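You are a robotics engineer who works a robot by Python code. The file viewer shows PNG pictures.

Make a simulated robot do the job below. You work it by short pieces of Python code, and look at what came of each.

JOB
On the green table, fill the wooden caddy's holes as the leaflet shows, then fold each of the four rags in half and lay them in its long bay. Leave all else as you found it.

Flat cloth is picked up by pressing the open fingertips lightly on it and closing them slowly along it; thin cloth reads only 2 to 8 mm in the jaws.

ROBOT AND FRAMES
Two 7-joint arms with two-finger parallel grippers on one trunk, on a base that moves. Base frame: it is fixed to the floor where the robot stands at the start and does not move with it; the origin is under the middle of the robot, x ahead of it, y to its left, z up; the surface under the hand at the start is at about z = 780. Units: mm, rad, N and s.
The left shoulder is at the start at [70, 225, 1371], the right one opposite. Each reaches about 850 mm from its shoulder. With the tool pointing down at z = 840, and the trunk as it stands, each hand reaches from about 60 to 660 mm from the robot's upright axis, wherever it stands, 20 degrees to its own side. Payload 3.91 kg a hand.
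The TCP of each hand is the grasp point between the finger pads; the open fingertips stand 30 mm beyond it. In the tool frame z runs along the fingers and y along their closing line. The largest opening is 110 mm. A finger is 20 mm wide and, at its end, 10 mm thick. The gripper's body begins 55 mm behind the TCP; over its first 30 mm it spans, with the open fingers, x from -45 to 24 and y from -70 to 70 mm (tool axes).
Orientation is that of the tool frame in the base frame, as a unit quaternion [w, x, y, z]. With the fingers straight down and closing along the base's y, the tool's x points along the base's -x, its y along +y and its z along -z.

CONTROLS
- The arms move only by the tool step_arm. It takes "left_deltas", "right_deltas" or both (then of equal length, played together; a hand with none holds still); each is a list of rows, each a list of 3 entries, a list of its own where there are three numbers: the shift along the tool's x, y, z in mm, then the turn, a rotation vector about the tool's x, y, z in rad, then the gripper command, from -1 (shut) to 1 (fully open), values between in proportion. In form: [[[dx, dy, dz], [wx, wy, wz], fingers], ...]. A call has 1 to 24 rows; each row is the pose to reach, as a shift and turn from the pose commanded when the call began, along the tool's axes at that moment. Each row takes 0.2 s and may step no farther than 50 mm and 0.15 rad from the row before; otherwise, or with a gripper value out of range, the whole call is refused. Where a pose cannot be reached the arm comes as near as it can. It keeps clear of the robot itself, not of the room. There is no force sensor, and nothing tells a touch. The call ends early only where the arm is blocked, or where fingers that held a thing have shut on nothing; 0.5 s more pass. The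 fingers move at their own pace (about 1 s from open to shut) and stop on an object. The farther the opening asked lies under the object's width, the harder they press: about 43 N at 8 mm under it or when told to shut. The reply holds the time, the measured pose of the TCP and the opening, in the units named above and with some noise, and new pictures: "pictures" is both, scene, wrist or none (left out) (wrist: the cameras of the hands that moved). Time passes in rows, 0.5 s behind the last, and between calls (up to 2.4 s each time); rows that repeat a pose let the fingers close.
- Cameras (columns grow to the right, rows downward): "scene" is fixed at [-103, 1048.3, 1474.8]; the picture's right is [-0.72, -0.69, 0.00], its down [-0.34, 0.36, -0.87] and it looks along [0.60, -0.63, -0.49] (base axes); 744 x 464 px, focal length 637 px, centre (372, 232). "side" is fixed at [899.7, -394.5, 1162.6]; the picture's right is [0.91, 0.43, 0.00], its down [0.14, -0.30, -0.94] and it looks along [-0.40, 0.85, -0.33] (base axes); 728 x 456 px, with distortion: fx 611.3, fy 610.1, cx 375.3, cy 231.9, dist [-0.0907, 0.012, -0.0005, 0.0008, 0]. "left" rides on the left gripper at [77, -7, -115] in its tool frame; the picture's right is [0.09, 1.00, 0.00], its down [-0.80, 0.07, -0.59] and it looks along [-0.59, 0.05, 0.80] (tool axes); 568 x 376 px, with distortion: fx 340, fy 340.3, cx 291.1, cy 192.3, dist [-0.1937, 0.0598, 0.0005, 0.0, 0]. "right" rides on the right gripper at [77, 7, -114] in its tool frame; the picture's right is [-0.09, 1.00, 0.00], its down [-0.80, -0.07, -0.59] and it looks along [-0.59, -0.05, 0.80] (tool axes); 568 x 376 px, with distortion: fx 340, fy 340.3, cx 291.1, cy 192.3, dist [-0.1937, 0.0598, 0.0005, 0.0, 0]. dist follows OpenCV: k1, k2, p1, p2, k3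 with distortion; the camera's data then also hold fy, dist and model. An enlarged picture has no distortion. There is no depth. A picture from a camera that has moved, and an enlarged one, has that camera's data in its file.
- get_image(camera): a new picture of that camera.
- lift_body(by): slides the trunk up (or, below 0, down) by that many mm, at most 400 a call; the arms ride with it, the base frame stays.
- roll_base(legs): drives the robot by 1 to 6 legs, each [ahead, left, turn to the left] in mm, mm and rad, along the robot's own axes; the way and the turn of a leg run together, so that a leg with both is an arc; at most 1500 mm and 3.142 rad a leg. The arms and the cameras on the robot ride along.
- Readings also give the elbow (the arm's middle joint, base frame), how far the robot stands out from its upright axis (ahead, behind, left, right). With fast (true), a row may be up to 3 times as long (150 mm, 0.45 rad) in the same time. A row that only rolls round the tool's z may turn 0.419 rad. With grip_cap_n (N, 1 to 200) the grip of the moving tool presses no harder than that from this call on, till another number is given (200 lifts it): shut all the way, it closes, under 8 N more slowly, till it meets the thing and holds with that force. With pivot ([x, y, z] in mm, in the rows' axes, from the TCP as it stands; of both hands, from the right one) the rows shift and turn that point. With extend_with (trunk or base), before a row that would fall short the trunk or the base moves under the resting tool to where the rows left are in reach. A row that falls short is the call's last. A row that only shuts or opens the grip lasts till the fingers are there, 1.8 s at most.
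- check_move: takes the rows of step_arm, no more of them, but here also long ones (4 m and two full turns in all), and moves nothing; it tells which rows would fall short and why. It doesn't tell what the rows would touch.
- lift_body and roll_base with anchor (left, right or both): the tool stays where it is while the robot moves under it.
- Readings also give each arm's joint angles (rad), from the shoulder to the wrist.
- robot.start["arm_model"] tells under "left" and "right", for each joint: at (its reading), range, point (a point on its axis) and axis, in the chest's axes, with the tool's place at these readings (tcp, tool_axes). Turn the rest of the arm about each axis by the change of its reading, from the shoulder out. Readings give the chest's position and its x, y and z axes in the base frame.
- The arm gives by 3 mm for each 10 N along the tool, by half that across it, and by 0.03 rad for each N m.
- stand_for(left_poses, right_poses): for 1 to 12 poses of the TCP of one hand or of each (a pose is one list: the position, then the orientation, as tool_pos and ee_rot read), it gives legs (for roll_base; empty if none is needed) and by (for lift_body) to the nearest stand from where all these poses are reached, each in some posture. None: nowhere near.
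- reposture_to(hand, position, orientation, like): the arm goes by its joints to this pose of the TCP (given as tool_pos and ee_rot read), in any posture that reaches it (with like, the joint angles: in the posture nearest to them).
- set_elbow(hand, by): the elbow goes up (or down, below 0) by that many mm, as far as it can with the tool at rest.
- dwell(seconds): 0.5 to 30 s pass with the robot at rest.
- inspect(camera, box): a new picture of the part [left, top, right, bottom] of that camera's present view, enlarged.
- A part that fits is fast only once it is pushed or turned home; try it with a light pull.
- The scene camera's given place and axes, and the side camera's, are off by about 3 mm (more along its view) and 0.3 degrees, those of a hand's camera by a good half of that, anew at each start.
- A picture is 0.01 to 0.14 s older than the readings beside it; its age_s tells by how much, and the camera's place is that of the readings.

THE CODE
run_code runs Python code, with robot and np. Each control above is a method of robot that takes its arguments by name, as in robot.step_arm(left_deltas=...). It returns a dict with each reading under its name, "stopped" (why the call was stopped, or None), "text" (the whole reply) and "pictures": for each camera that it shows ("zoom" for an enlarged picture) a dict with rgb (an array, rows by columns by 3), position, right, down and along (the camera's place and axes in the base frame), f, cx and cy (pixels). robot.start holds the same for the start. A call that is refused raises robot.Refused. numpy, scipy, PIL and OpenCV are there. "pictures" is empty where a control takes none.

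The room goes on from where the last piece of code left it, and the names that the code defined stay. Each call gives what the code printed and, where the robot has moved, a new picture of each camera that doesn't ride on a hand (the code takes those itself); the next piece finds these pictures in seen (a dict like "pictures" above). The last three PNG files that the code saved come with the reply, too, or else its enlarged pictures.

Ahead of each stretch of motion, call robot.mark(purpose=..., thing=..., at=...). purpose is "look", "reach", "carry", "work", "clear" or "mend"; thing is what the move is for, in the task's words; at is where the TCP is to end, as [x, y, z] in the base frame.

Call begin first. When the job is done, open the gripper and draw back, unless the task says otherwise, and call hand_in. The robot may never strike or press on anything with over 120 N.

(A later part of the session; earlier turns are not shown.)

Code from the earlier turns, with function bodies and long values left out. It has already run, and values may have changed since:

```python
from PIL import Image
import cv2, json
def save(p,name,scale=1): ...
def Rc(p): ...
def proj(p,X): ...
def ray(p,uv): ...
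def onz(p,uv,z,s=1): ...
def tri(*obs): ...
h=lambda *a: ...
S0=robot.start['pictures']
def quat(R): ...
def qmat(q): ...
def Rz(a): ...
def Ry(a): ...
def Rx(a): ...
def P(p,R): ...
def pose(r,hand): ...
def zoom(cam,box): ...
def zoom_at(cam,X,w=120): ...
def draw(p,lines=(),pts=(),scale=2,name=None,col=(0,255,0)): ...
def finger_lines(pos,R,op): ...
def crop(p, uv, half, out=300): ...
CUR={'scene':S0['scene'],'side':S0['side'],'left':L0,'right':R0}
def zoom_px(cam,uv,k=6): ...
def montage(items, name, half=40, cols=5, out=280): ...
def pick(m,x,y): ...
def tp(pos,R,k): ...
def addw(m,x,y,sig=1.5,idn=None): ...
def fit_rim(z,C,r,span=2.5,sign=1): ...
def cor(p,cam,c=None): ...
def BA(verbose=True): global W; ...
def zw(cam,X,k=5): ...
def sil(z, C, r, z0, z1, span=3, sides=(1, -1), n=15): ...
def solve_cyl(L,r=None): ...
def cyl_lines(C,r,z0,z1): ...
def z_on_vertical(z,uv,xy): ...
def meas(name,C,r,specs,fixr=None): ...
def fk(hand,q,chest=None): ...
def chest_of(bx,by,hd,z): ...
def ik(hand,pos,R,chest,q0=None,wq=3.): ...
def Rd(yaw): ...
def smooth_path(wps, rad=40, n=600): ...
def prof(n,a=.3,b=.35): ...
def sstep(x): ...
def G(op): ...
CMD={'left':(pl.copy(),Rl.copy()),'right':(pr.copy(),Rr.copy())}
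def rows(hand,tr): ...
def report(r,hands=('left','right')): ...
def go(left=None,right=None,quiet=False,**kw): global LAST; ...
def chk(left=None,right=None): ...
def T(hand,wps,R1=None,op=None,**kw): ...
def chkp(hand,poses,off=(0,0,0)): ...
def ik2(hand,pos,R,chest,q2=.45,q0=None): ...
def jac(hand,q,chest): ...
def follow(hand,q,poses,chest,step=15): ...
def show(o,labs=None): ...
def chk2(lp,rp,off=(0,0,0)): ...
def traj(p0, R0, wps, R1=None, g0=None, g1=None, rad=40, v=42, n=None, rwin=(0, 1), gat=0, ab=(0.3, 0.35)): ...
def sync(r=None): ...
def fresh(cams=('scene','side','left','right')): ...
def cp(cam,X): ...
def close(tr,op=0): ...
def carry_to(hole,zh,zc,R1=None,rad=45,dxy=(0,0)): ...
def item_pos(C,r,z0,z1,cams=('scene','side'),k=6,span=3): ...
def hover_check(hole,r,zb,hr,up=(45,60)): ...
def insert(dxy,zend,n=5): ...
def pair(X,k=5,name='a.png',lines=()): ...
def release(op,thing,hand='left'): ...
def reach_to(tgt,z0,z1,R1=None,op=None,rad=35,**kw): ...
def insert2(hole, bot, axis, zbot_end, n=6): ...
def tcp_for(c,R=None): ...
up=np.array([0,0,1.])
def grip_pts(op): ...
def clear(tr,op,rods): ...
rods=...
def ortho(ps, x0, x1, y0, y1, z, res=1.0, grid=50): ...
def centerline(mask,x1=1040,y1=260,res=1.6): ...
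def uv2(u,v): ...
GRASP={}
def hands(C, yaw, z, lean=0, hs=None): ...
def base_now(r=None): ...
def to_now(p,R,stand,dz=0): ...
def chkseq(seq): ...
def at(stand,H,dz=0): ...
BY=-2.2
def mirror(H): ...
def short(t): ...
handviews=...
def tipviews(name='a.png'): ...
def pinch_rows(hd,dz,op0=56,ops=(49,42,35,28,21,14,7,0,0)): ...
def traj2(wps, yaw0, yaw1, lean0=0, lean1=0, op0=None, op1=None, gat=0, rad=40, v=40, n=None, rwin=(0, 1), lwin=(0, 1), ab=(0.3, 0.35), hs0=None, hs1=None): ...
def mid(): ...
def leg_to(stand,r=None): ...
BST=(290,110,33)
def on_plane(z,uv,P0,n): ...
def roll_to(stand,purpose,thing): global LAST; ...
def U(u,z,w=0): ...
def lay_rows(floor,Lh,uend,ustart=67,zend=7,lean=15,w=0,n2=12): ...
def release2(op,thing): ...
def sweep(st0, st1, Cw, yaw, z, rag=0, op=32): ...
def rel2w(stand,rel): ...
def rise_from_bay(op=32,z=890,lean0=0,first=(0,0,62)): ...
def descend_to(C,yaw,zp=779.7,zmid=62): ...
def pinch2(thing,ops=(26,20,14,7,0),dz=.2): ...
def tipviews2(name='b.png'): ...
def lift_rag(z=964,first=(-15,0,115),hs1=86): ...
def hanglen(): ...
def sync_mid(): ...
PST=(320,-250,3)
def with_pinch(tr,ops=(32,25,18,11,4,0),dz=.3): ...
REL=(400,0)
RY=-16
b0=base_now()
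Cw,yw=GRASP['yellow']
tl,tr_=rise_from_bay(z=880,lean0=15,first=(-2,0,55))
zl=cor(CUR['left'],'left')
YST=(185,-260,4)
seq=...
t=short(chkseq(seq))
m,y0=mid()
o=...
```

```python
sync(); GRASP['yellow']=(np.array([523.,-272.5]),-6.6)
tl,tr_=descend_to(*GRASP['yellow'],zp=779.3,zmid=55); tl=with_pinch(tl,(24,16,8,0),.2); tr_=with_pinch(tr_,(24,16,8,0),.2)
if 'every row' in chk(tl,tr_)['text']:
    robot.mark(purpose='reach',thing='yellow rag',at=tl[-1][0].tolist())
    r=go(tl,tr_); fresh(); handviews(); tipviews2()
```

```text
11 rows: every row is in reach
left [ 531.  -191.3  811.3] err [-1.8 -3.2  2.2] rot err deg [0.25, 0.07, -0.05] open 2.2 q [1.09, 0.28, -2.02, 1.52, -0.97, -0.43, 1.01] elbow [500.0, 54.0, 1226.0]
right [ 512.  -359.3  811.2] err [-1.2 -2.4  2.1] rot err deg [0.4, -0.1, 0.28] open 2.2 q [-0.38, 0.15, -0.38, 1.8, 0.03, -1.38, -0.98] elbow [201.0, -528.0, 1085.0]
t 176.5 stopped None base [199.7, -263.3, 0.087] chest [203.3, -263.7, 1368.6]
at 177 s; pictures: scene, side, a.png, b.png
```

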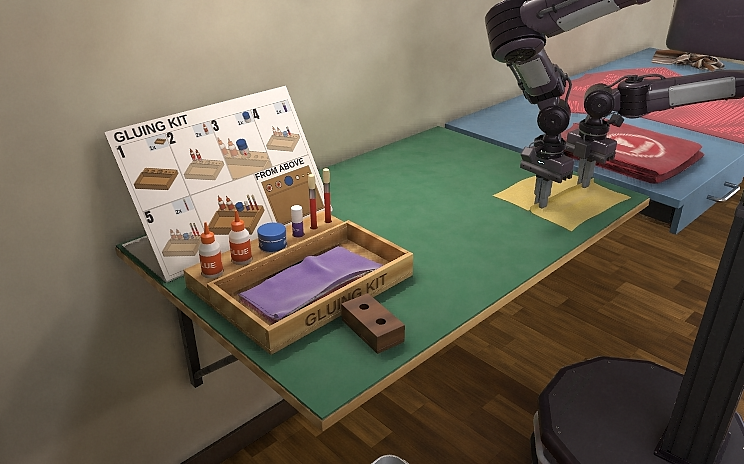

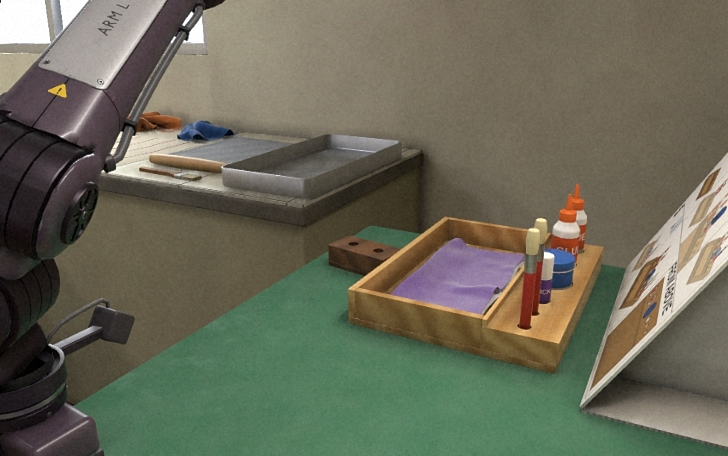

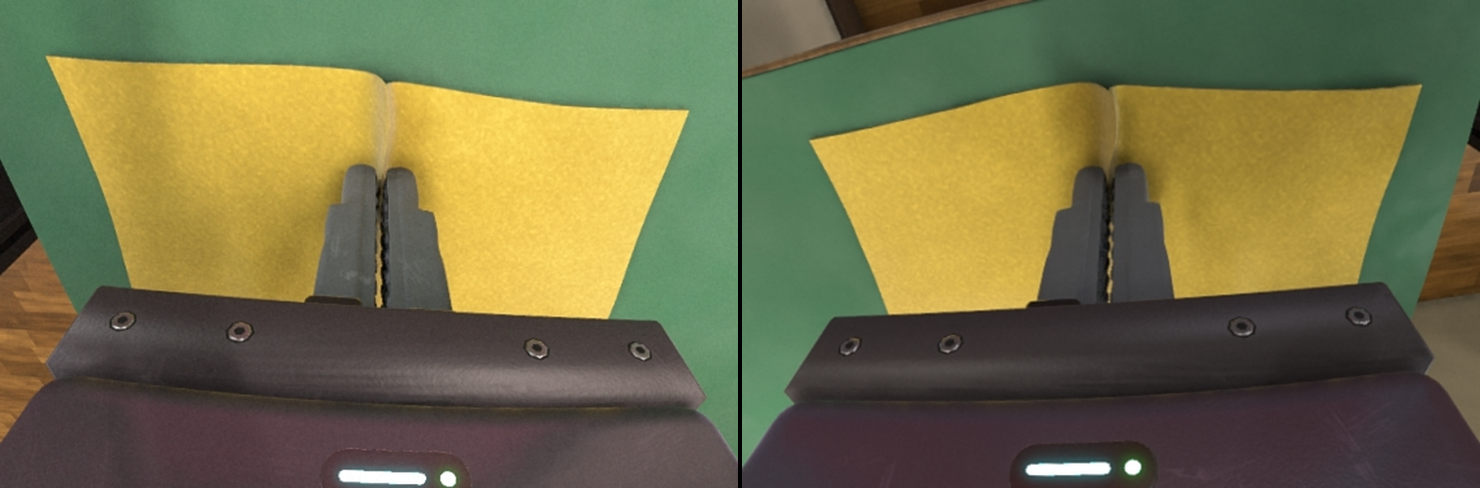

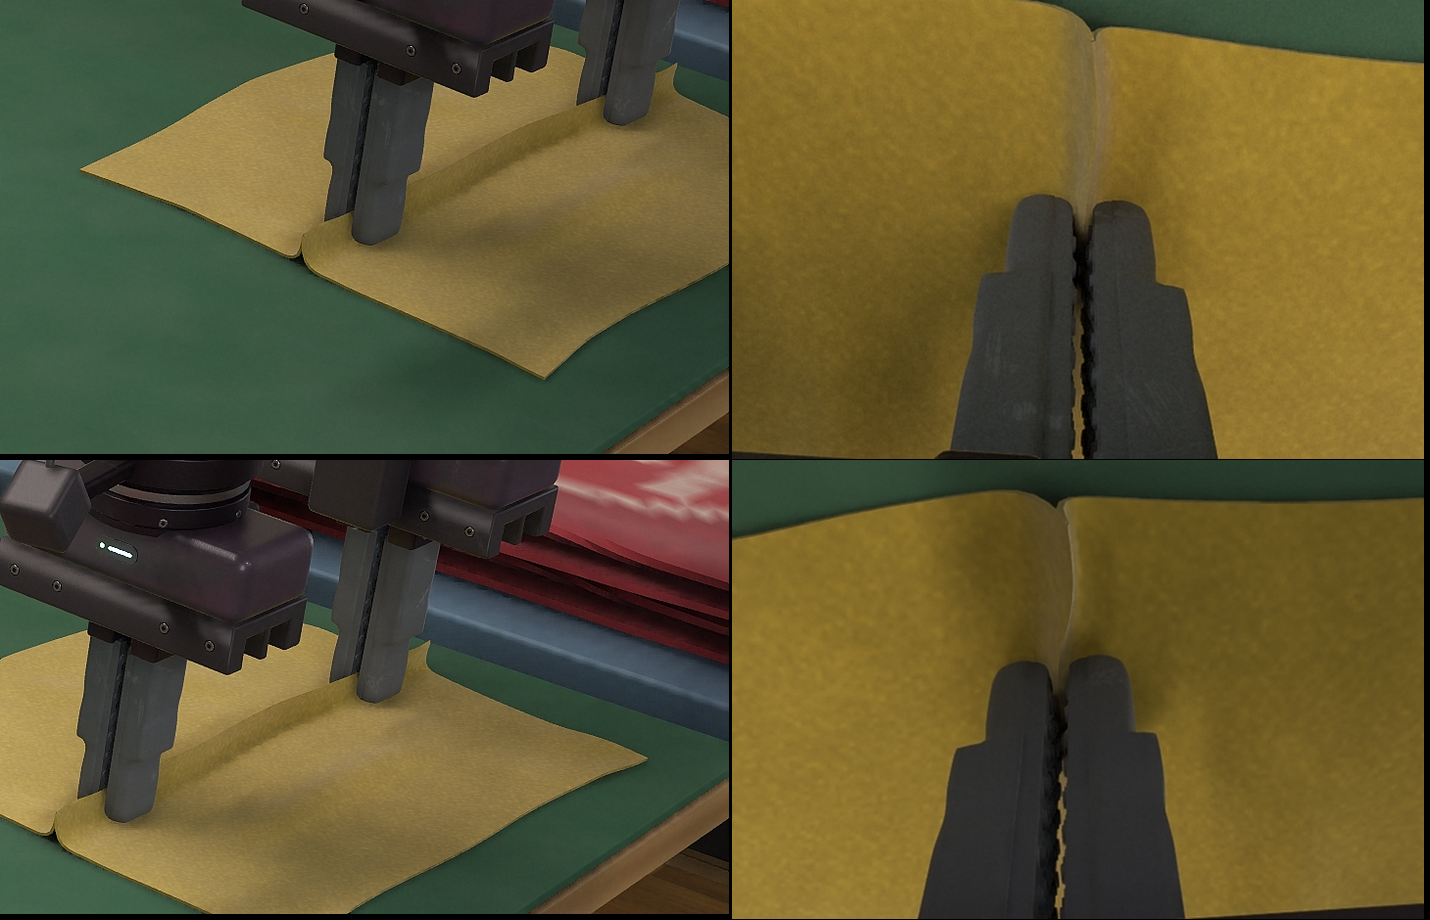

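```python
for hd in CMD: CMD[hd]=(CMD[hd][0]+[-1.5,-2.8,0],CMD[hd][1])
REL=(425,10); RY=-20
tl,tr_=lift_rag(z=966,first=(12,0,115))
if 'every row' in chk(tl,tr_)['text']:
    robot.mark(purpose='work',thing='yellow rag',at=tl[-1][0].tolist())
    r=go(tl,tr_); fresh(); handviews(); m,y0=mid(); zh=zw('scene',m-60*up,4); draw(zh,name='b.png',scale=1.2); print(np.linalg.norm(pose(r,'left')[0]-pose(r,'right')[0]))
    print(sweep(base_now(),BST,m[:2],y0,m[2],rag=118))
    za=zw('scene',[660,400,800],3.4); zb_=zw('side',[660,400,800],3.4)
    for n,a,b in (('far-left corner',(104,270),(1338-748,145)),('hem flute',(350,142),(1240-748,255)),('fold left end',(240,338),(1108-748,91))): print(n,*tri((za,np.array(a,float)),(zb_,np.array(b,float))))
```

```text
12 rows: every row is in reach
left [ 644.6 -133.7  997.3] err [ 0.1 -0.4  1.3] rot err deg [0.05, -0.25, 0.06] open 2.2 q [1.53, 0.46, -1.87, 1.68, -1.26, -0.08, 0.87] elbow [515.0, 107.0, 1352.0]
right [ 600.  -298.9  997. ] err [0.1 0.6 1. ] rot err deg [0.5, 0.1, 0.22] open 2.2 q [-0.01, 0.02, -0.46, 1.98, 0.05, -1.96, -0.81] elbow [305.0, -477.0, 1068.0]
t 179.4 stopped None base [199.7, -263.3, 0.087] chest [205.3, -262.9, 1368.3]
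171.11484447586656
({'b1': 98, 'b2': 91, 'stick': 110, 'jar': 108, 'B': 136, 'A': 159, 'leaflet': 186, 'bucket': 67, 'basex': 290}, array([641. , 349.9]), np.float64(13.0))
far-left corner [726.1 530.8 802.1] [0.6, 0.6]
hem flute [720.1 363.4 811.4] [1.5, 1.5]
fold left end [612.9 527.3 813.6] [1.6, 1.6]
at 180 s; pictures: scene, side, a.png, b.png
```

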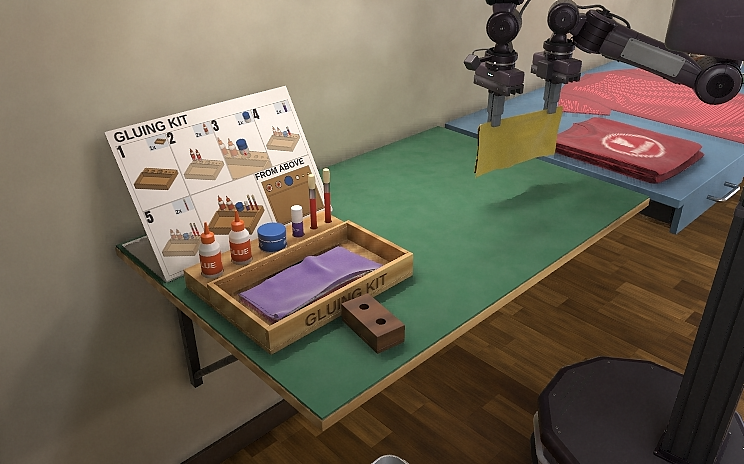

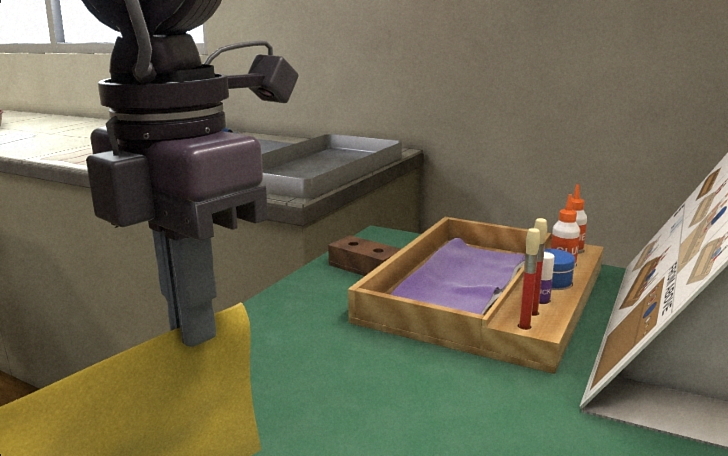

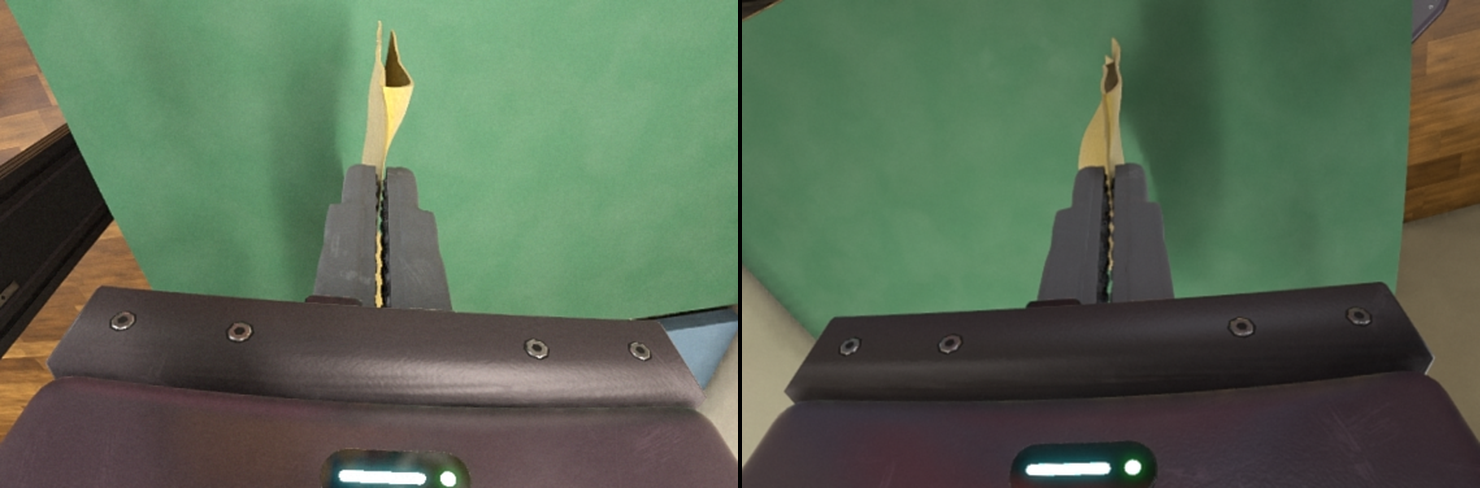

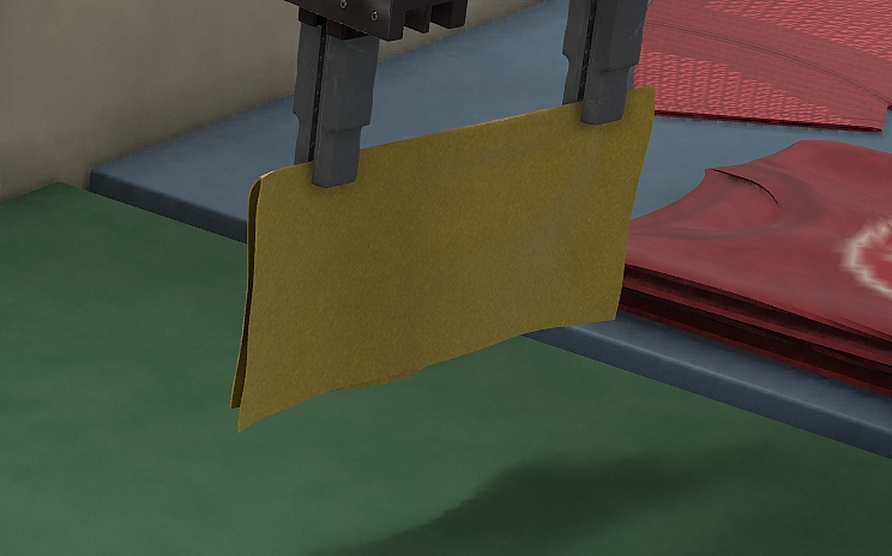

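```python
r=roll_to(BST,'carry','yellow rag'); sync_mid(); HS=86
tl,tr_=lay_rows(799,114,-49,ustart=67,zend=14,w=-1)
print(len(tl),clear(tl,3,rods),clear(tr_,3,rods))
if not r['stopped'] and 'every row' in chk(tl,tr_)['text']:
    robot.mark(purpose='carry',thing='yellow rag',at=tl[-1][0].tolist())
    r=go(tl,tr_); fresh(); handviews(); pair([660,400,810],3.2,'b.png')
```

```text
left [604.7 448.7 996.8] err [ 1.8 -3.4  0.8] rot err deg [0.02, -0.16, -0.18] open 2.2 q [1.53, 0.46, -1.87, 1.69, -1.26, -0.08, 0.87] elbow [375.0, 597.0, 1352.0]
right [646.  282.9 996.5] err [ 1.1 -2.5  0.5] rot err deg [0.21, 0.27, -0.18] open 2.2 q [-0.01, 0.02, -0.46, 1.98, 0.05, -1.96, -0.81] elbow [474.0, -16.0, 1068.0]
t 183.1 stopped None base [277.8, 121.9, 0.596] chest [282.9, 123.6, 1368.3]
20 {'b1': 143.9, 'b2': 181.4, 'stick': 131.7, 'jar': 85.9, 'B': 32.8, 'A': 48.7} {'b1': 40.9, 'b2': 50.1, 'stick': 57.2, 'jar': 87.7, 'B': 111.6, 'A': 171.2}
20 rows: every row is in reach
left [606.7 487.8 841.9] err [ 0.2 -0.8 -0.1] rot err deg [0.2, -0.21, 0.02] open 2.2 q [1.27, 0.54, -2.09, 1.5, -0.61, -0.29, 0.26] elbow [342.0, 601.0, 1280.0]
right [598.8 317.9 842.2] err [-1.1  1.2  0.2] rot err deg [0.22, 0.28, -0.06] open 2.2 q [0.14, 0.22, -1.04, 1.58, 0.32, -1.48, -0.23] elbow [532.0, -37.0, 1076.0]
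t 187.5 stopped None base [277.7, 121.9, 0.596] chest [282.4, 123.3, 1367.9]
at 188 s; pictures: scene, side, a.png, b.png
```

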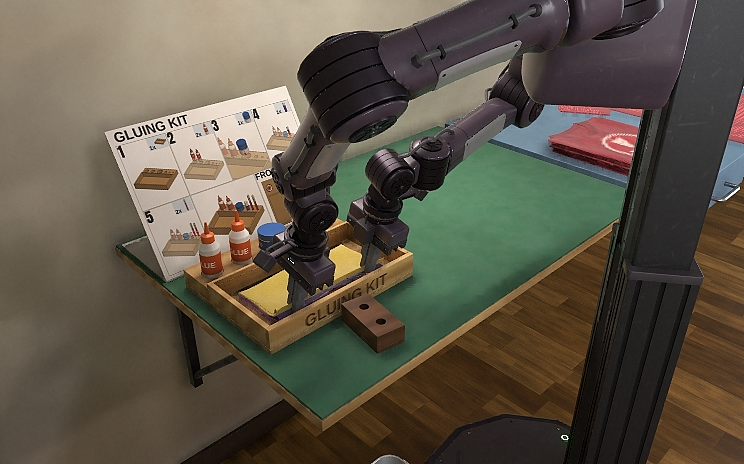

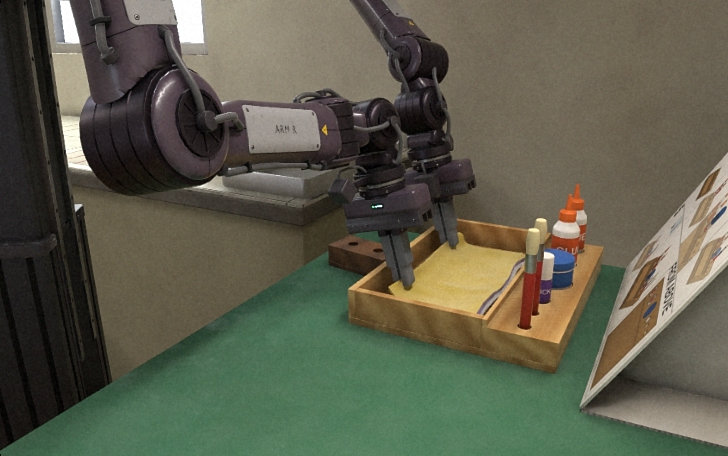

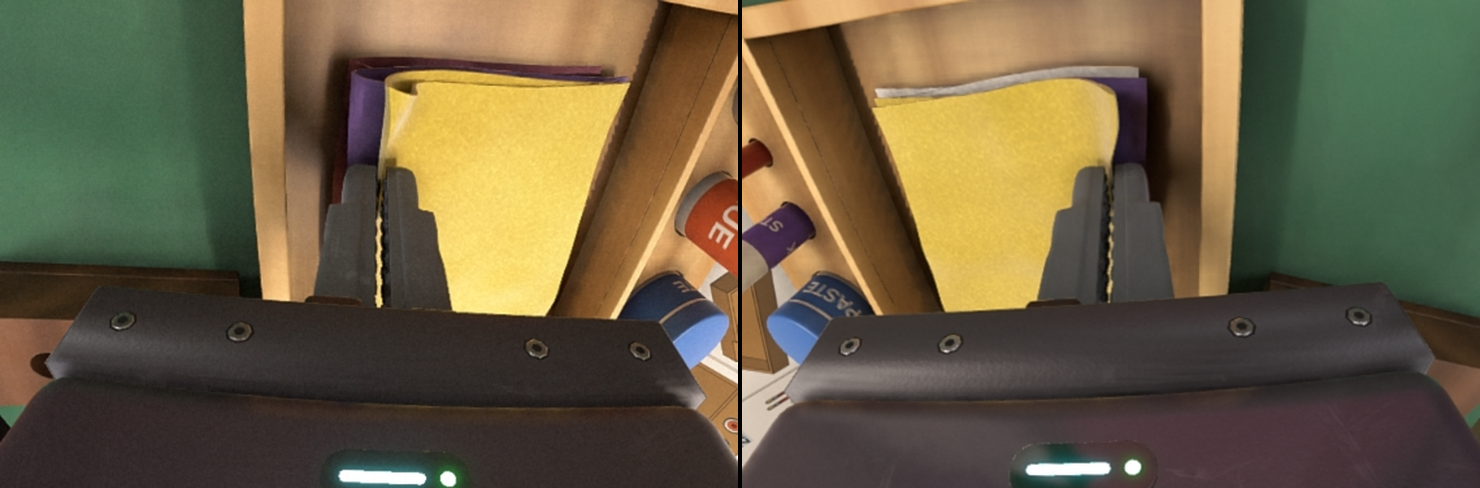

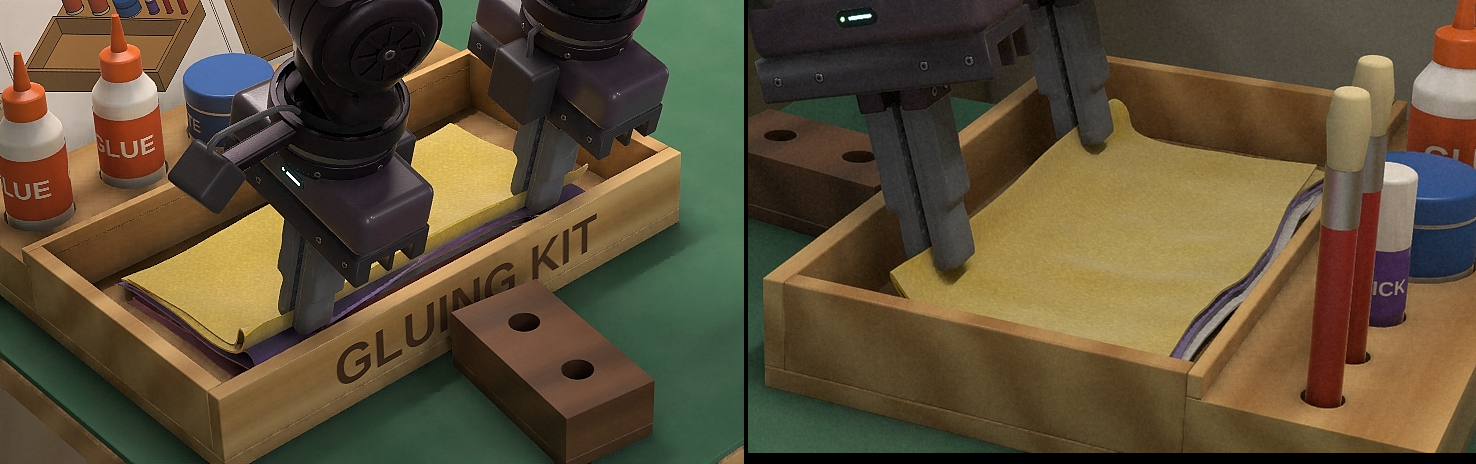

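```python
r=release2(17,'yellow rag'); REL=(375,-10); RY=-24
tl,tr_=rise_from_bay(op=110,z=950,lean0=15,first=(-2,0,75)); print(clear(tl,110,rods),clear(tr_,110,rods),[round(float(t[0][2])) for t in tl],[t[2] for t in tl])
if 'every row' in chk(tl,tr_)['text']:
    robot.mark(purpose='clear',thing='yellow rag',at=tl[-1][0].tolist())
    r=go(tl,tr_); fresh(); handviews()
    rims=[cyl_lines(W[k],rr,819.5,819.5)[0] for k,rr in zip(('h1','h2','h3','h4','h5','h6'),(20.4,20.4,28.4,12.5,8,8))]
    draw(zw('scene',[690,410,840],2.7),name='b.png',pts=[W['cornerNearL'],W['cornerFarL'],W['divR'],W['blkNL']]); draw(zw('side',[690,400,845],2.5),name='c.png',pts=[W['cornerNearL'],W['cornerFarL'],W['divR'],W['cornerFarR']])
```

```text
left [607.6 488.3 842.3] err [ 1.1 -0.3  0.3] rot err deg [0.2, -0.21, 0.02] open 17.3 q [1.27, 0.54, -2.09, 1.49, -0.62, -0.29, 0.26] elbow [343.0, 601.0, 1280.0]
right [598.9 317.7 842. ] err [-1.  1.  0.] rot err deg [0.22, 0.44, -0.06] open 17.3 q [0.14, 0.21, -1.03, 1.58, 0.32, -1.48, -0.23] elbow [532.0, -37.0, 1076.0]
t 188.5 stopped None base [277.7, 121.9, 0.596] chest [282.5, 123.2, 1367.9]
{'b1': 171.2, 'b2': 194.3, 'stick': 161.2, 'jar': 110.4, 'B': 97.8, 'A': 105.7} {'b1': 103.9, 'b2': 102.0, 'stick': 106.4, 'jar': 112.0, 'B': 157.4, 'A': 205.4} [854, 883, 915, 940, 960, 975, 980] [-0.6909090909090909, -0.6909090909090909, -0.6909090909090909, 1.0, 1.0, 1.0, 1.0]
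7 rows: every row is in reach
left [578.4 407.8 980.1] err [-0.1 -1.   0.1] rot err deg [0.26, -0.22, -0.01] open 109.8 q [1.49, 0.44, -1.89, 1.8, -1.24, -0.16, 0.93] elbow [381.0, 592.0, 1340.0]
right [608.8 239.3 979.7] err [-0.  -0.2 -0.3] rot err deg [0.53, 0.45, -0.01] open 110.1 q [-0.06, 0.27, -0.69, 2.11, 0.52, -1.92, -0.93] elbow [498.0, -86.0, 1076.0]
t 190.8 stopped None base [277.7, 121.9, 0.596] chest [282.7, 122.4, 1368.3]
at 191 s; pictures: scene, side, a.png, b.png, c.png
```

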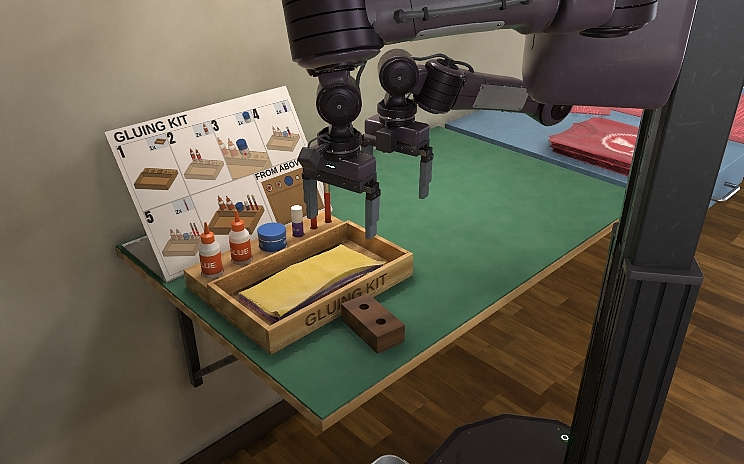

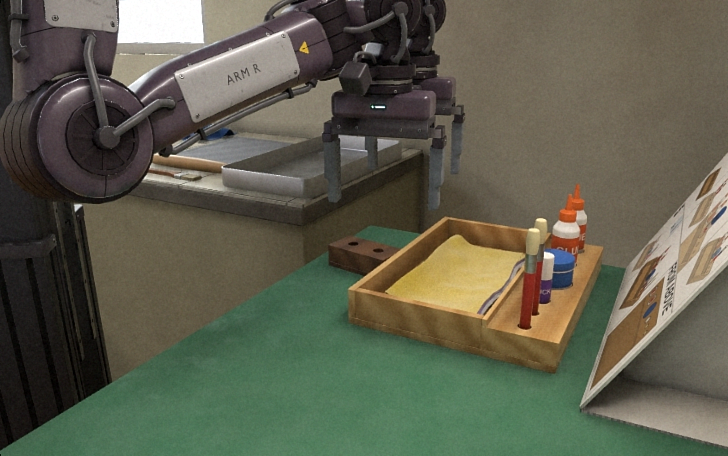

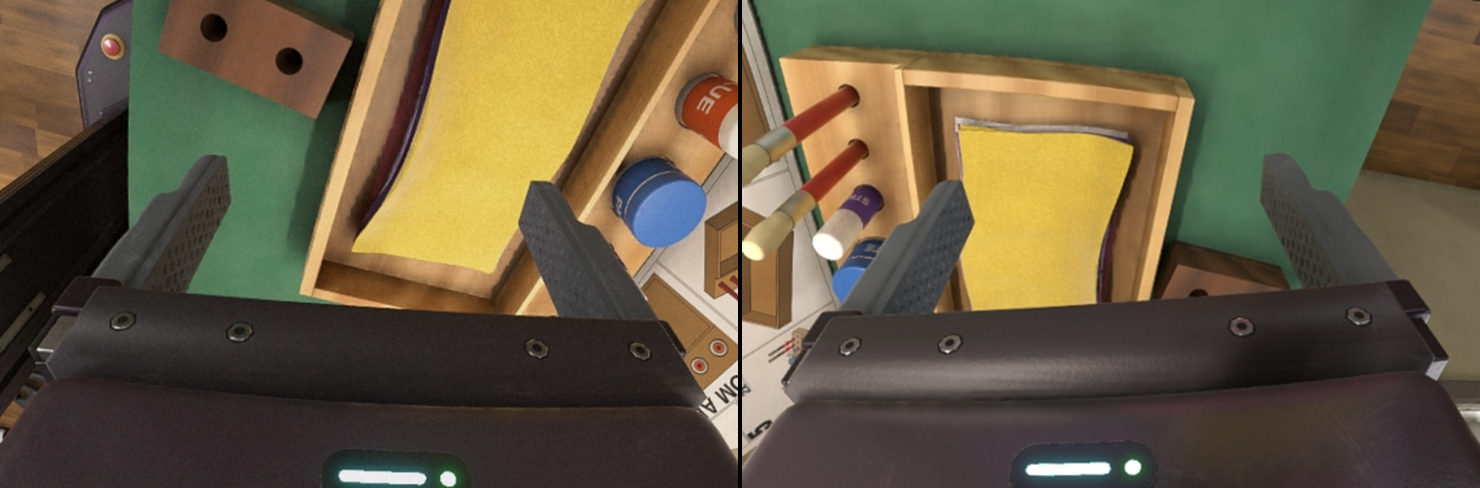

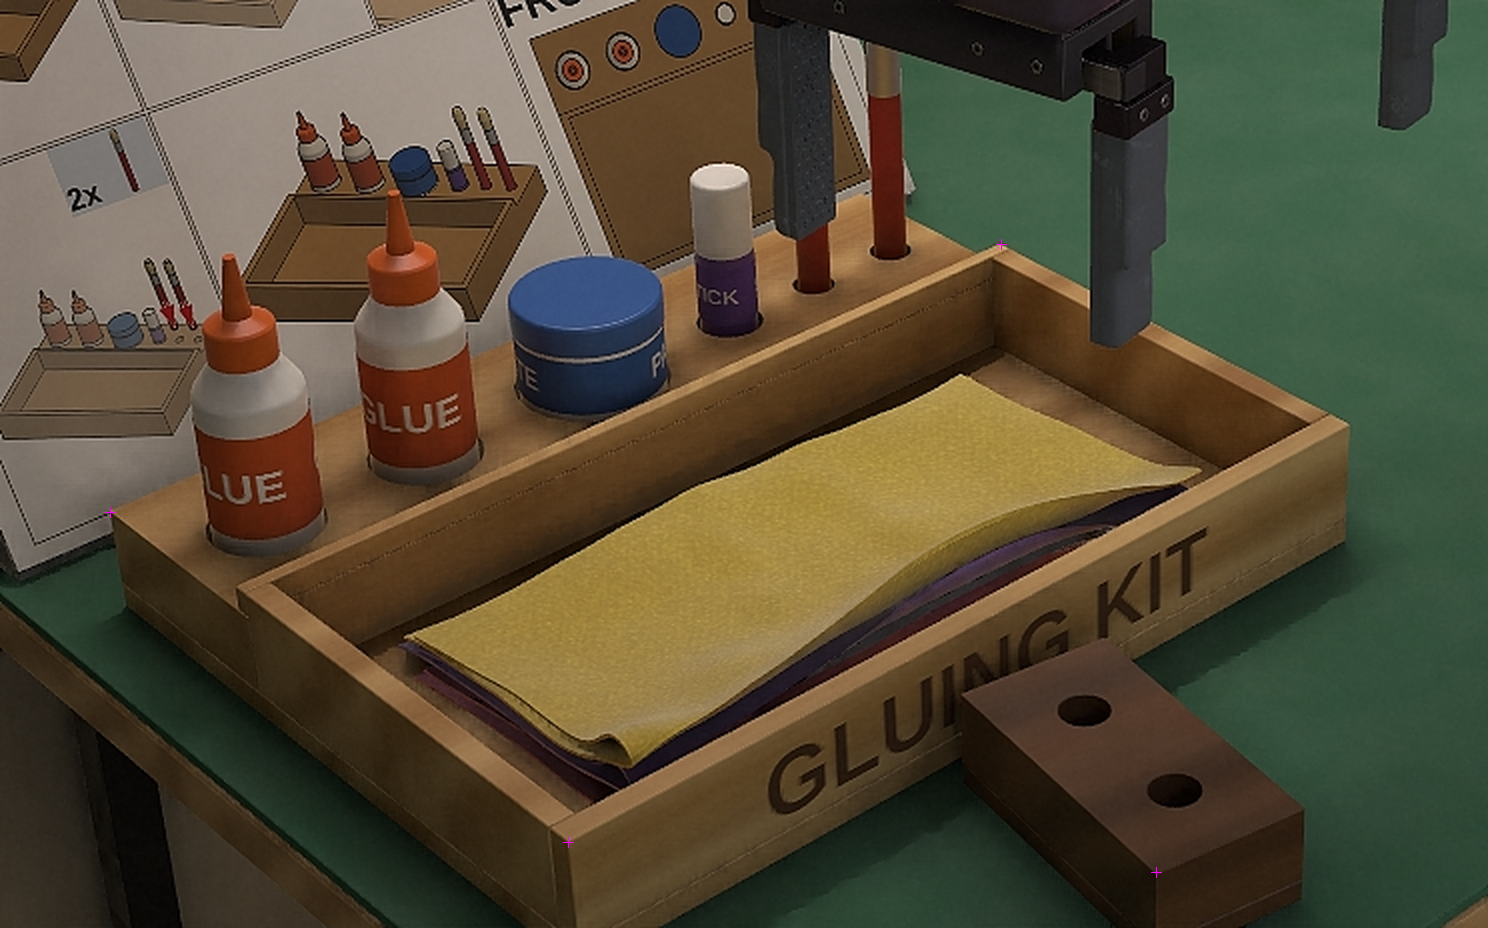

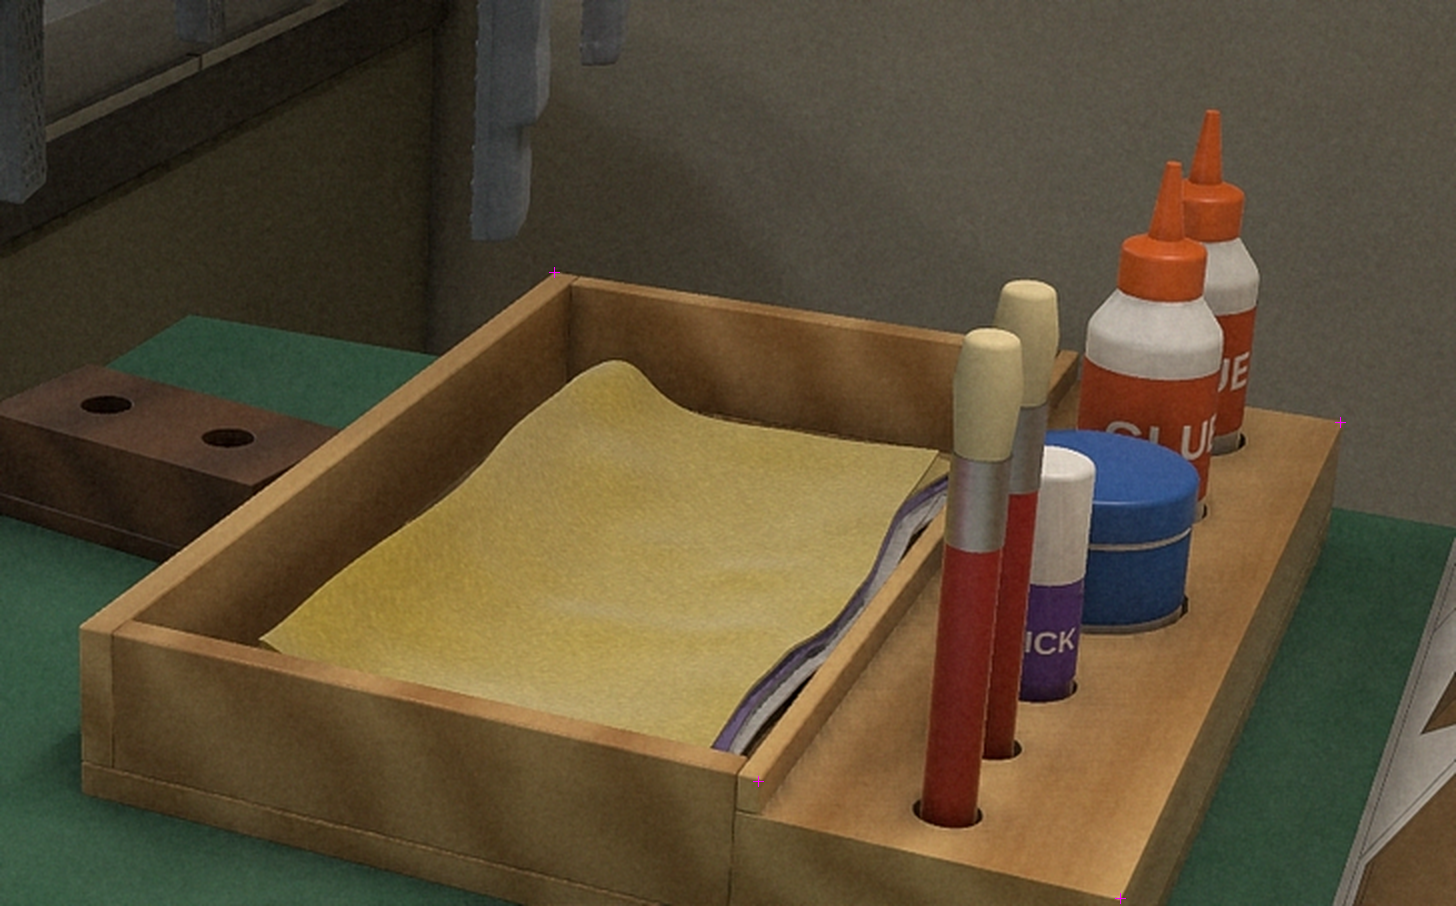

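Request:
hand_in()

```text
Handed in.
```

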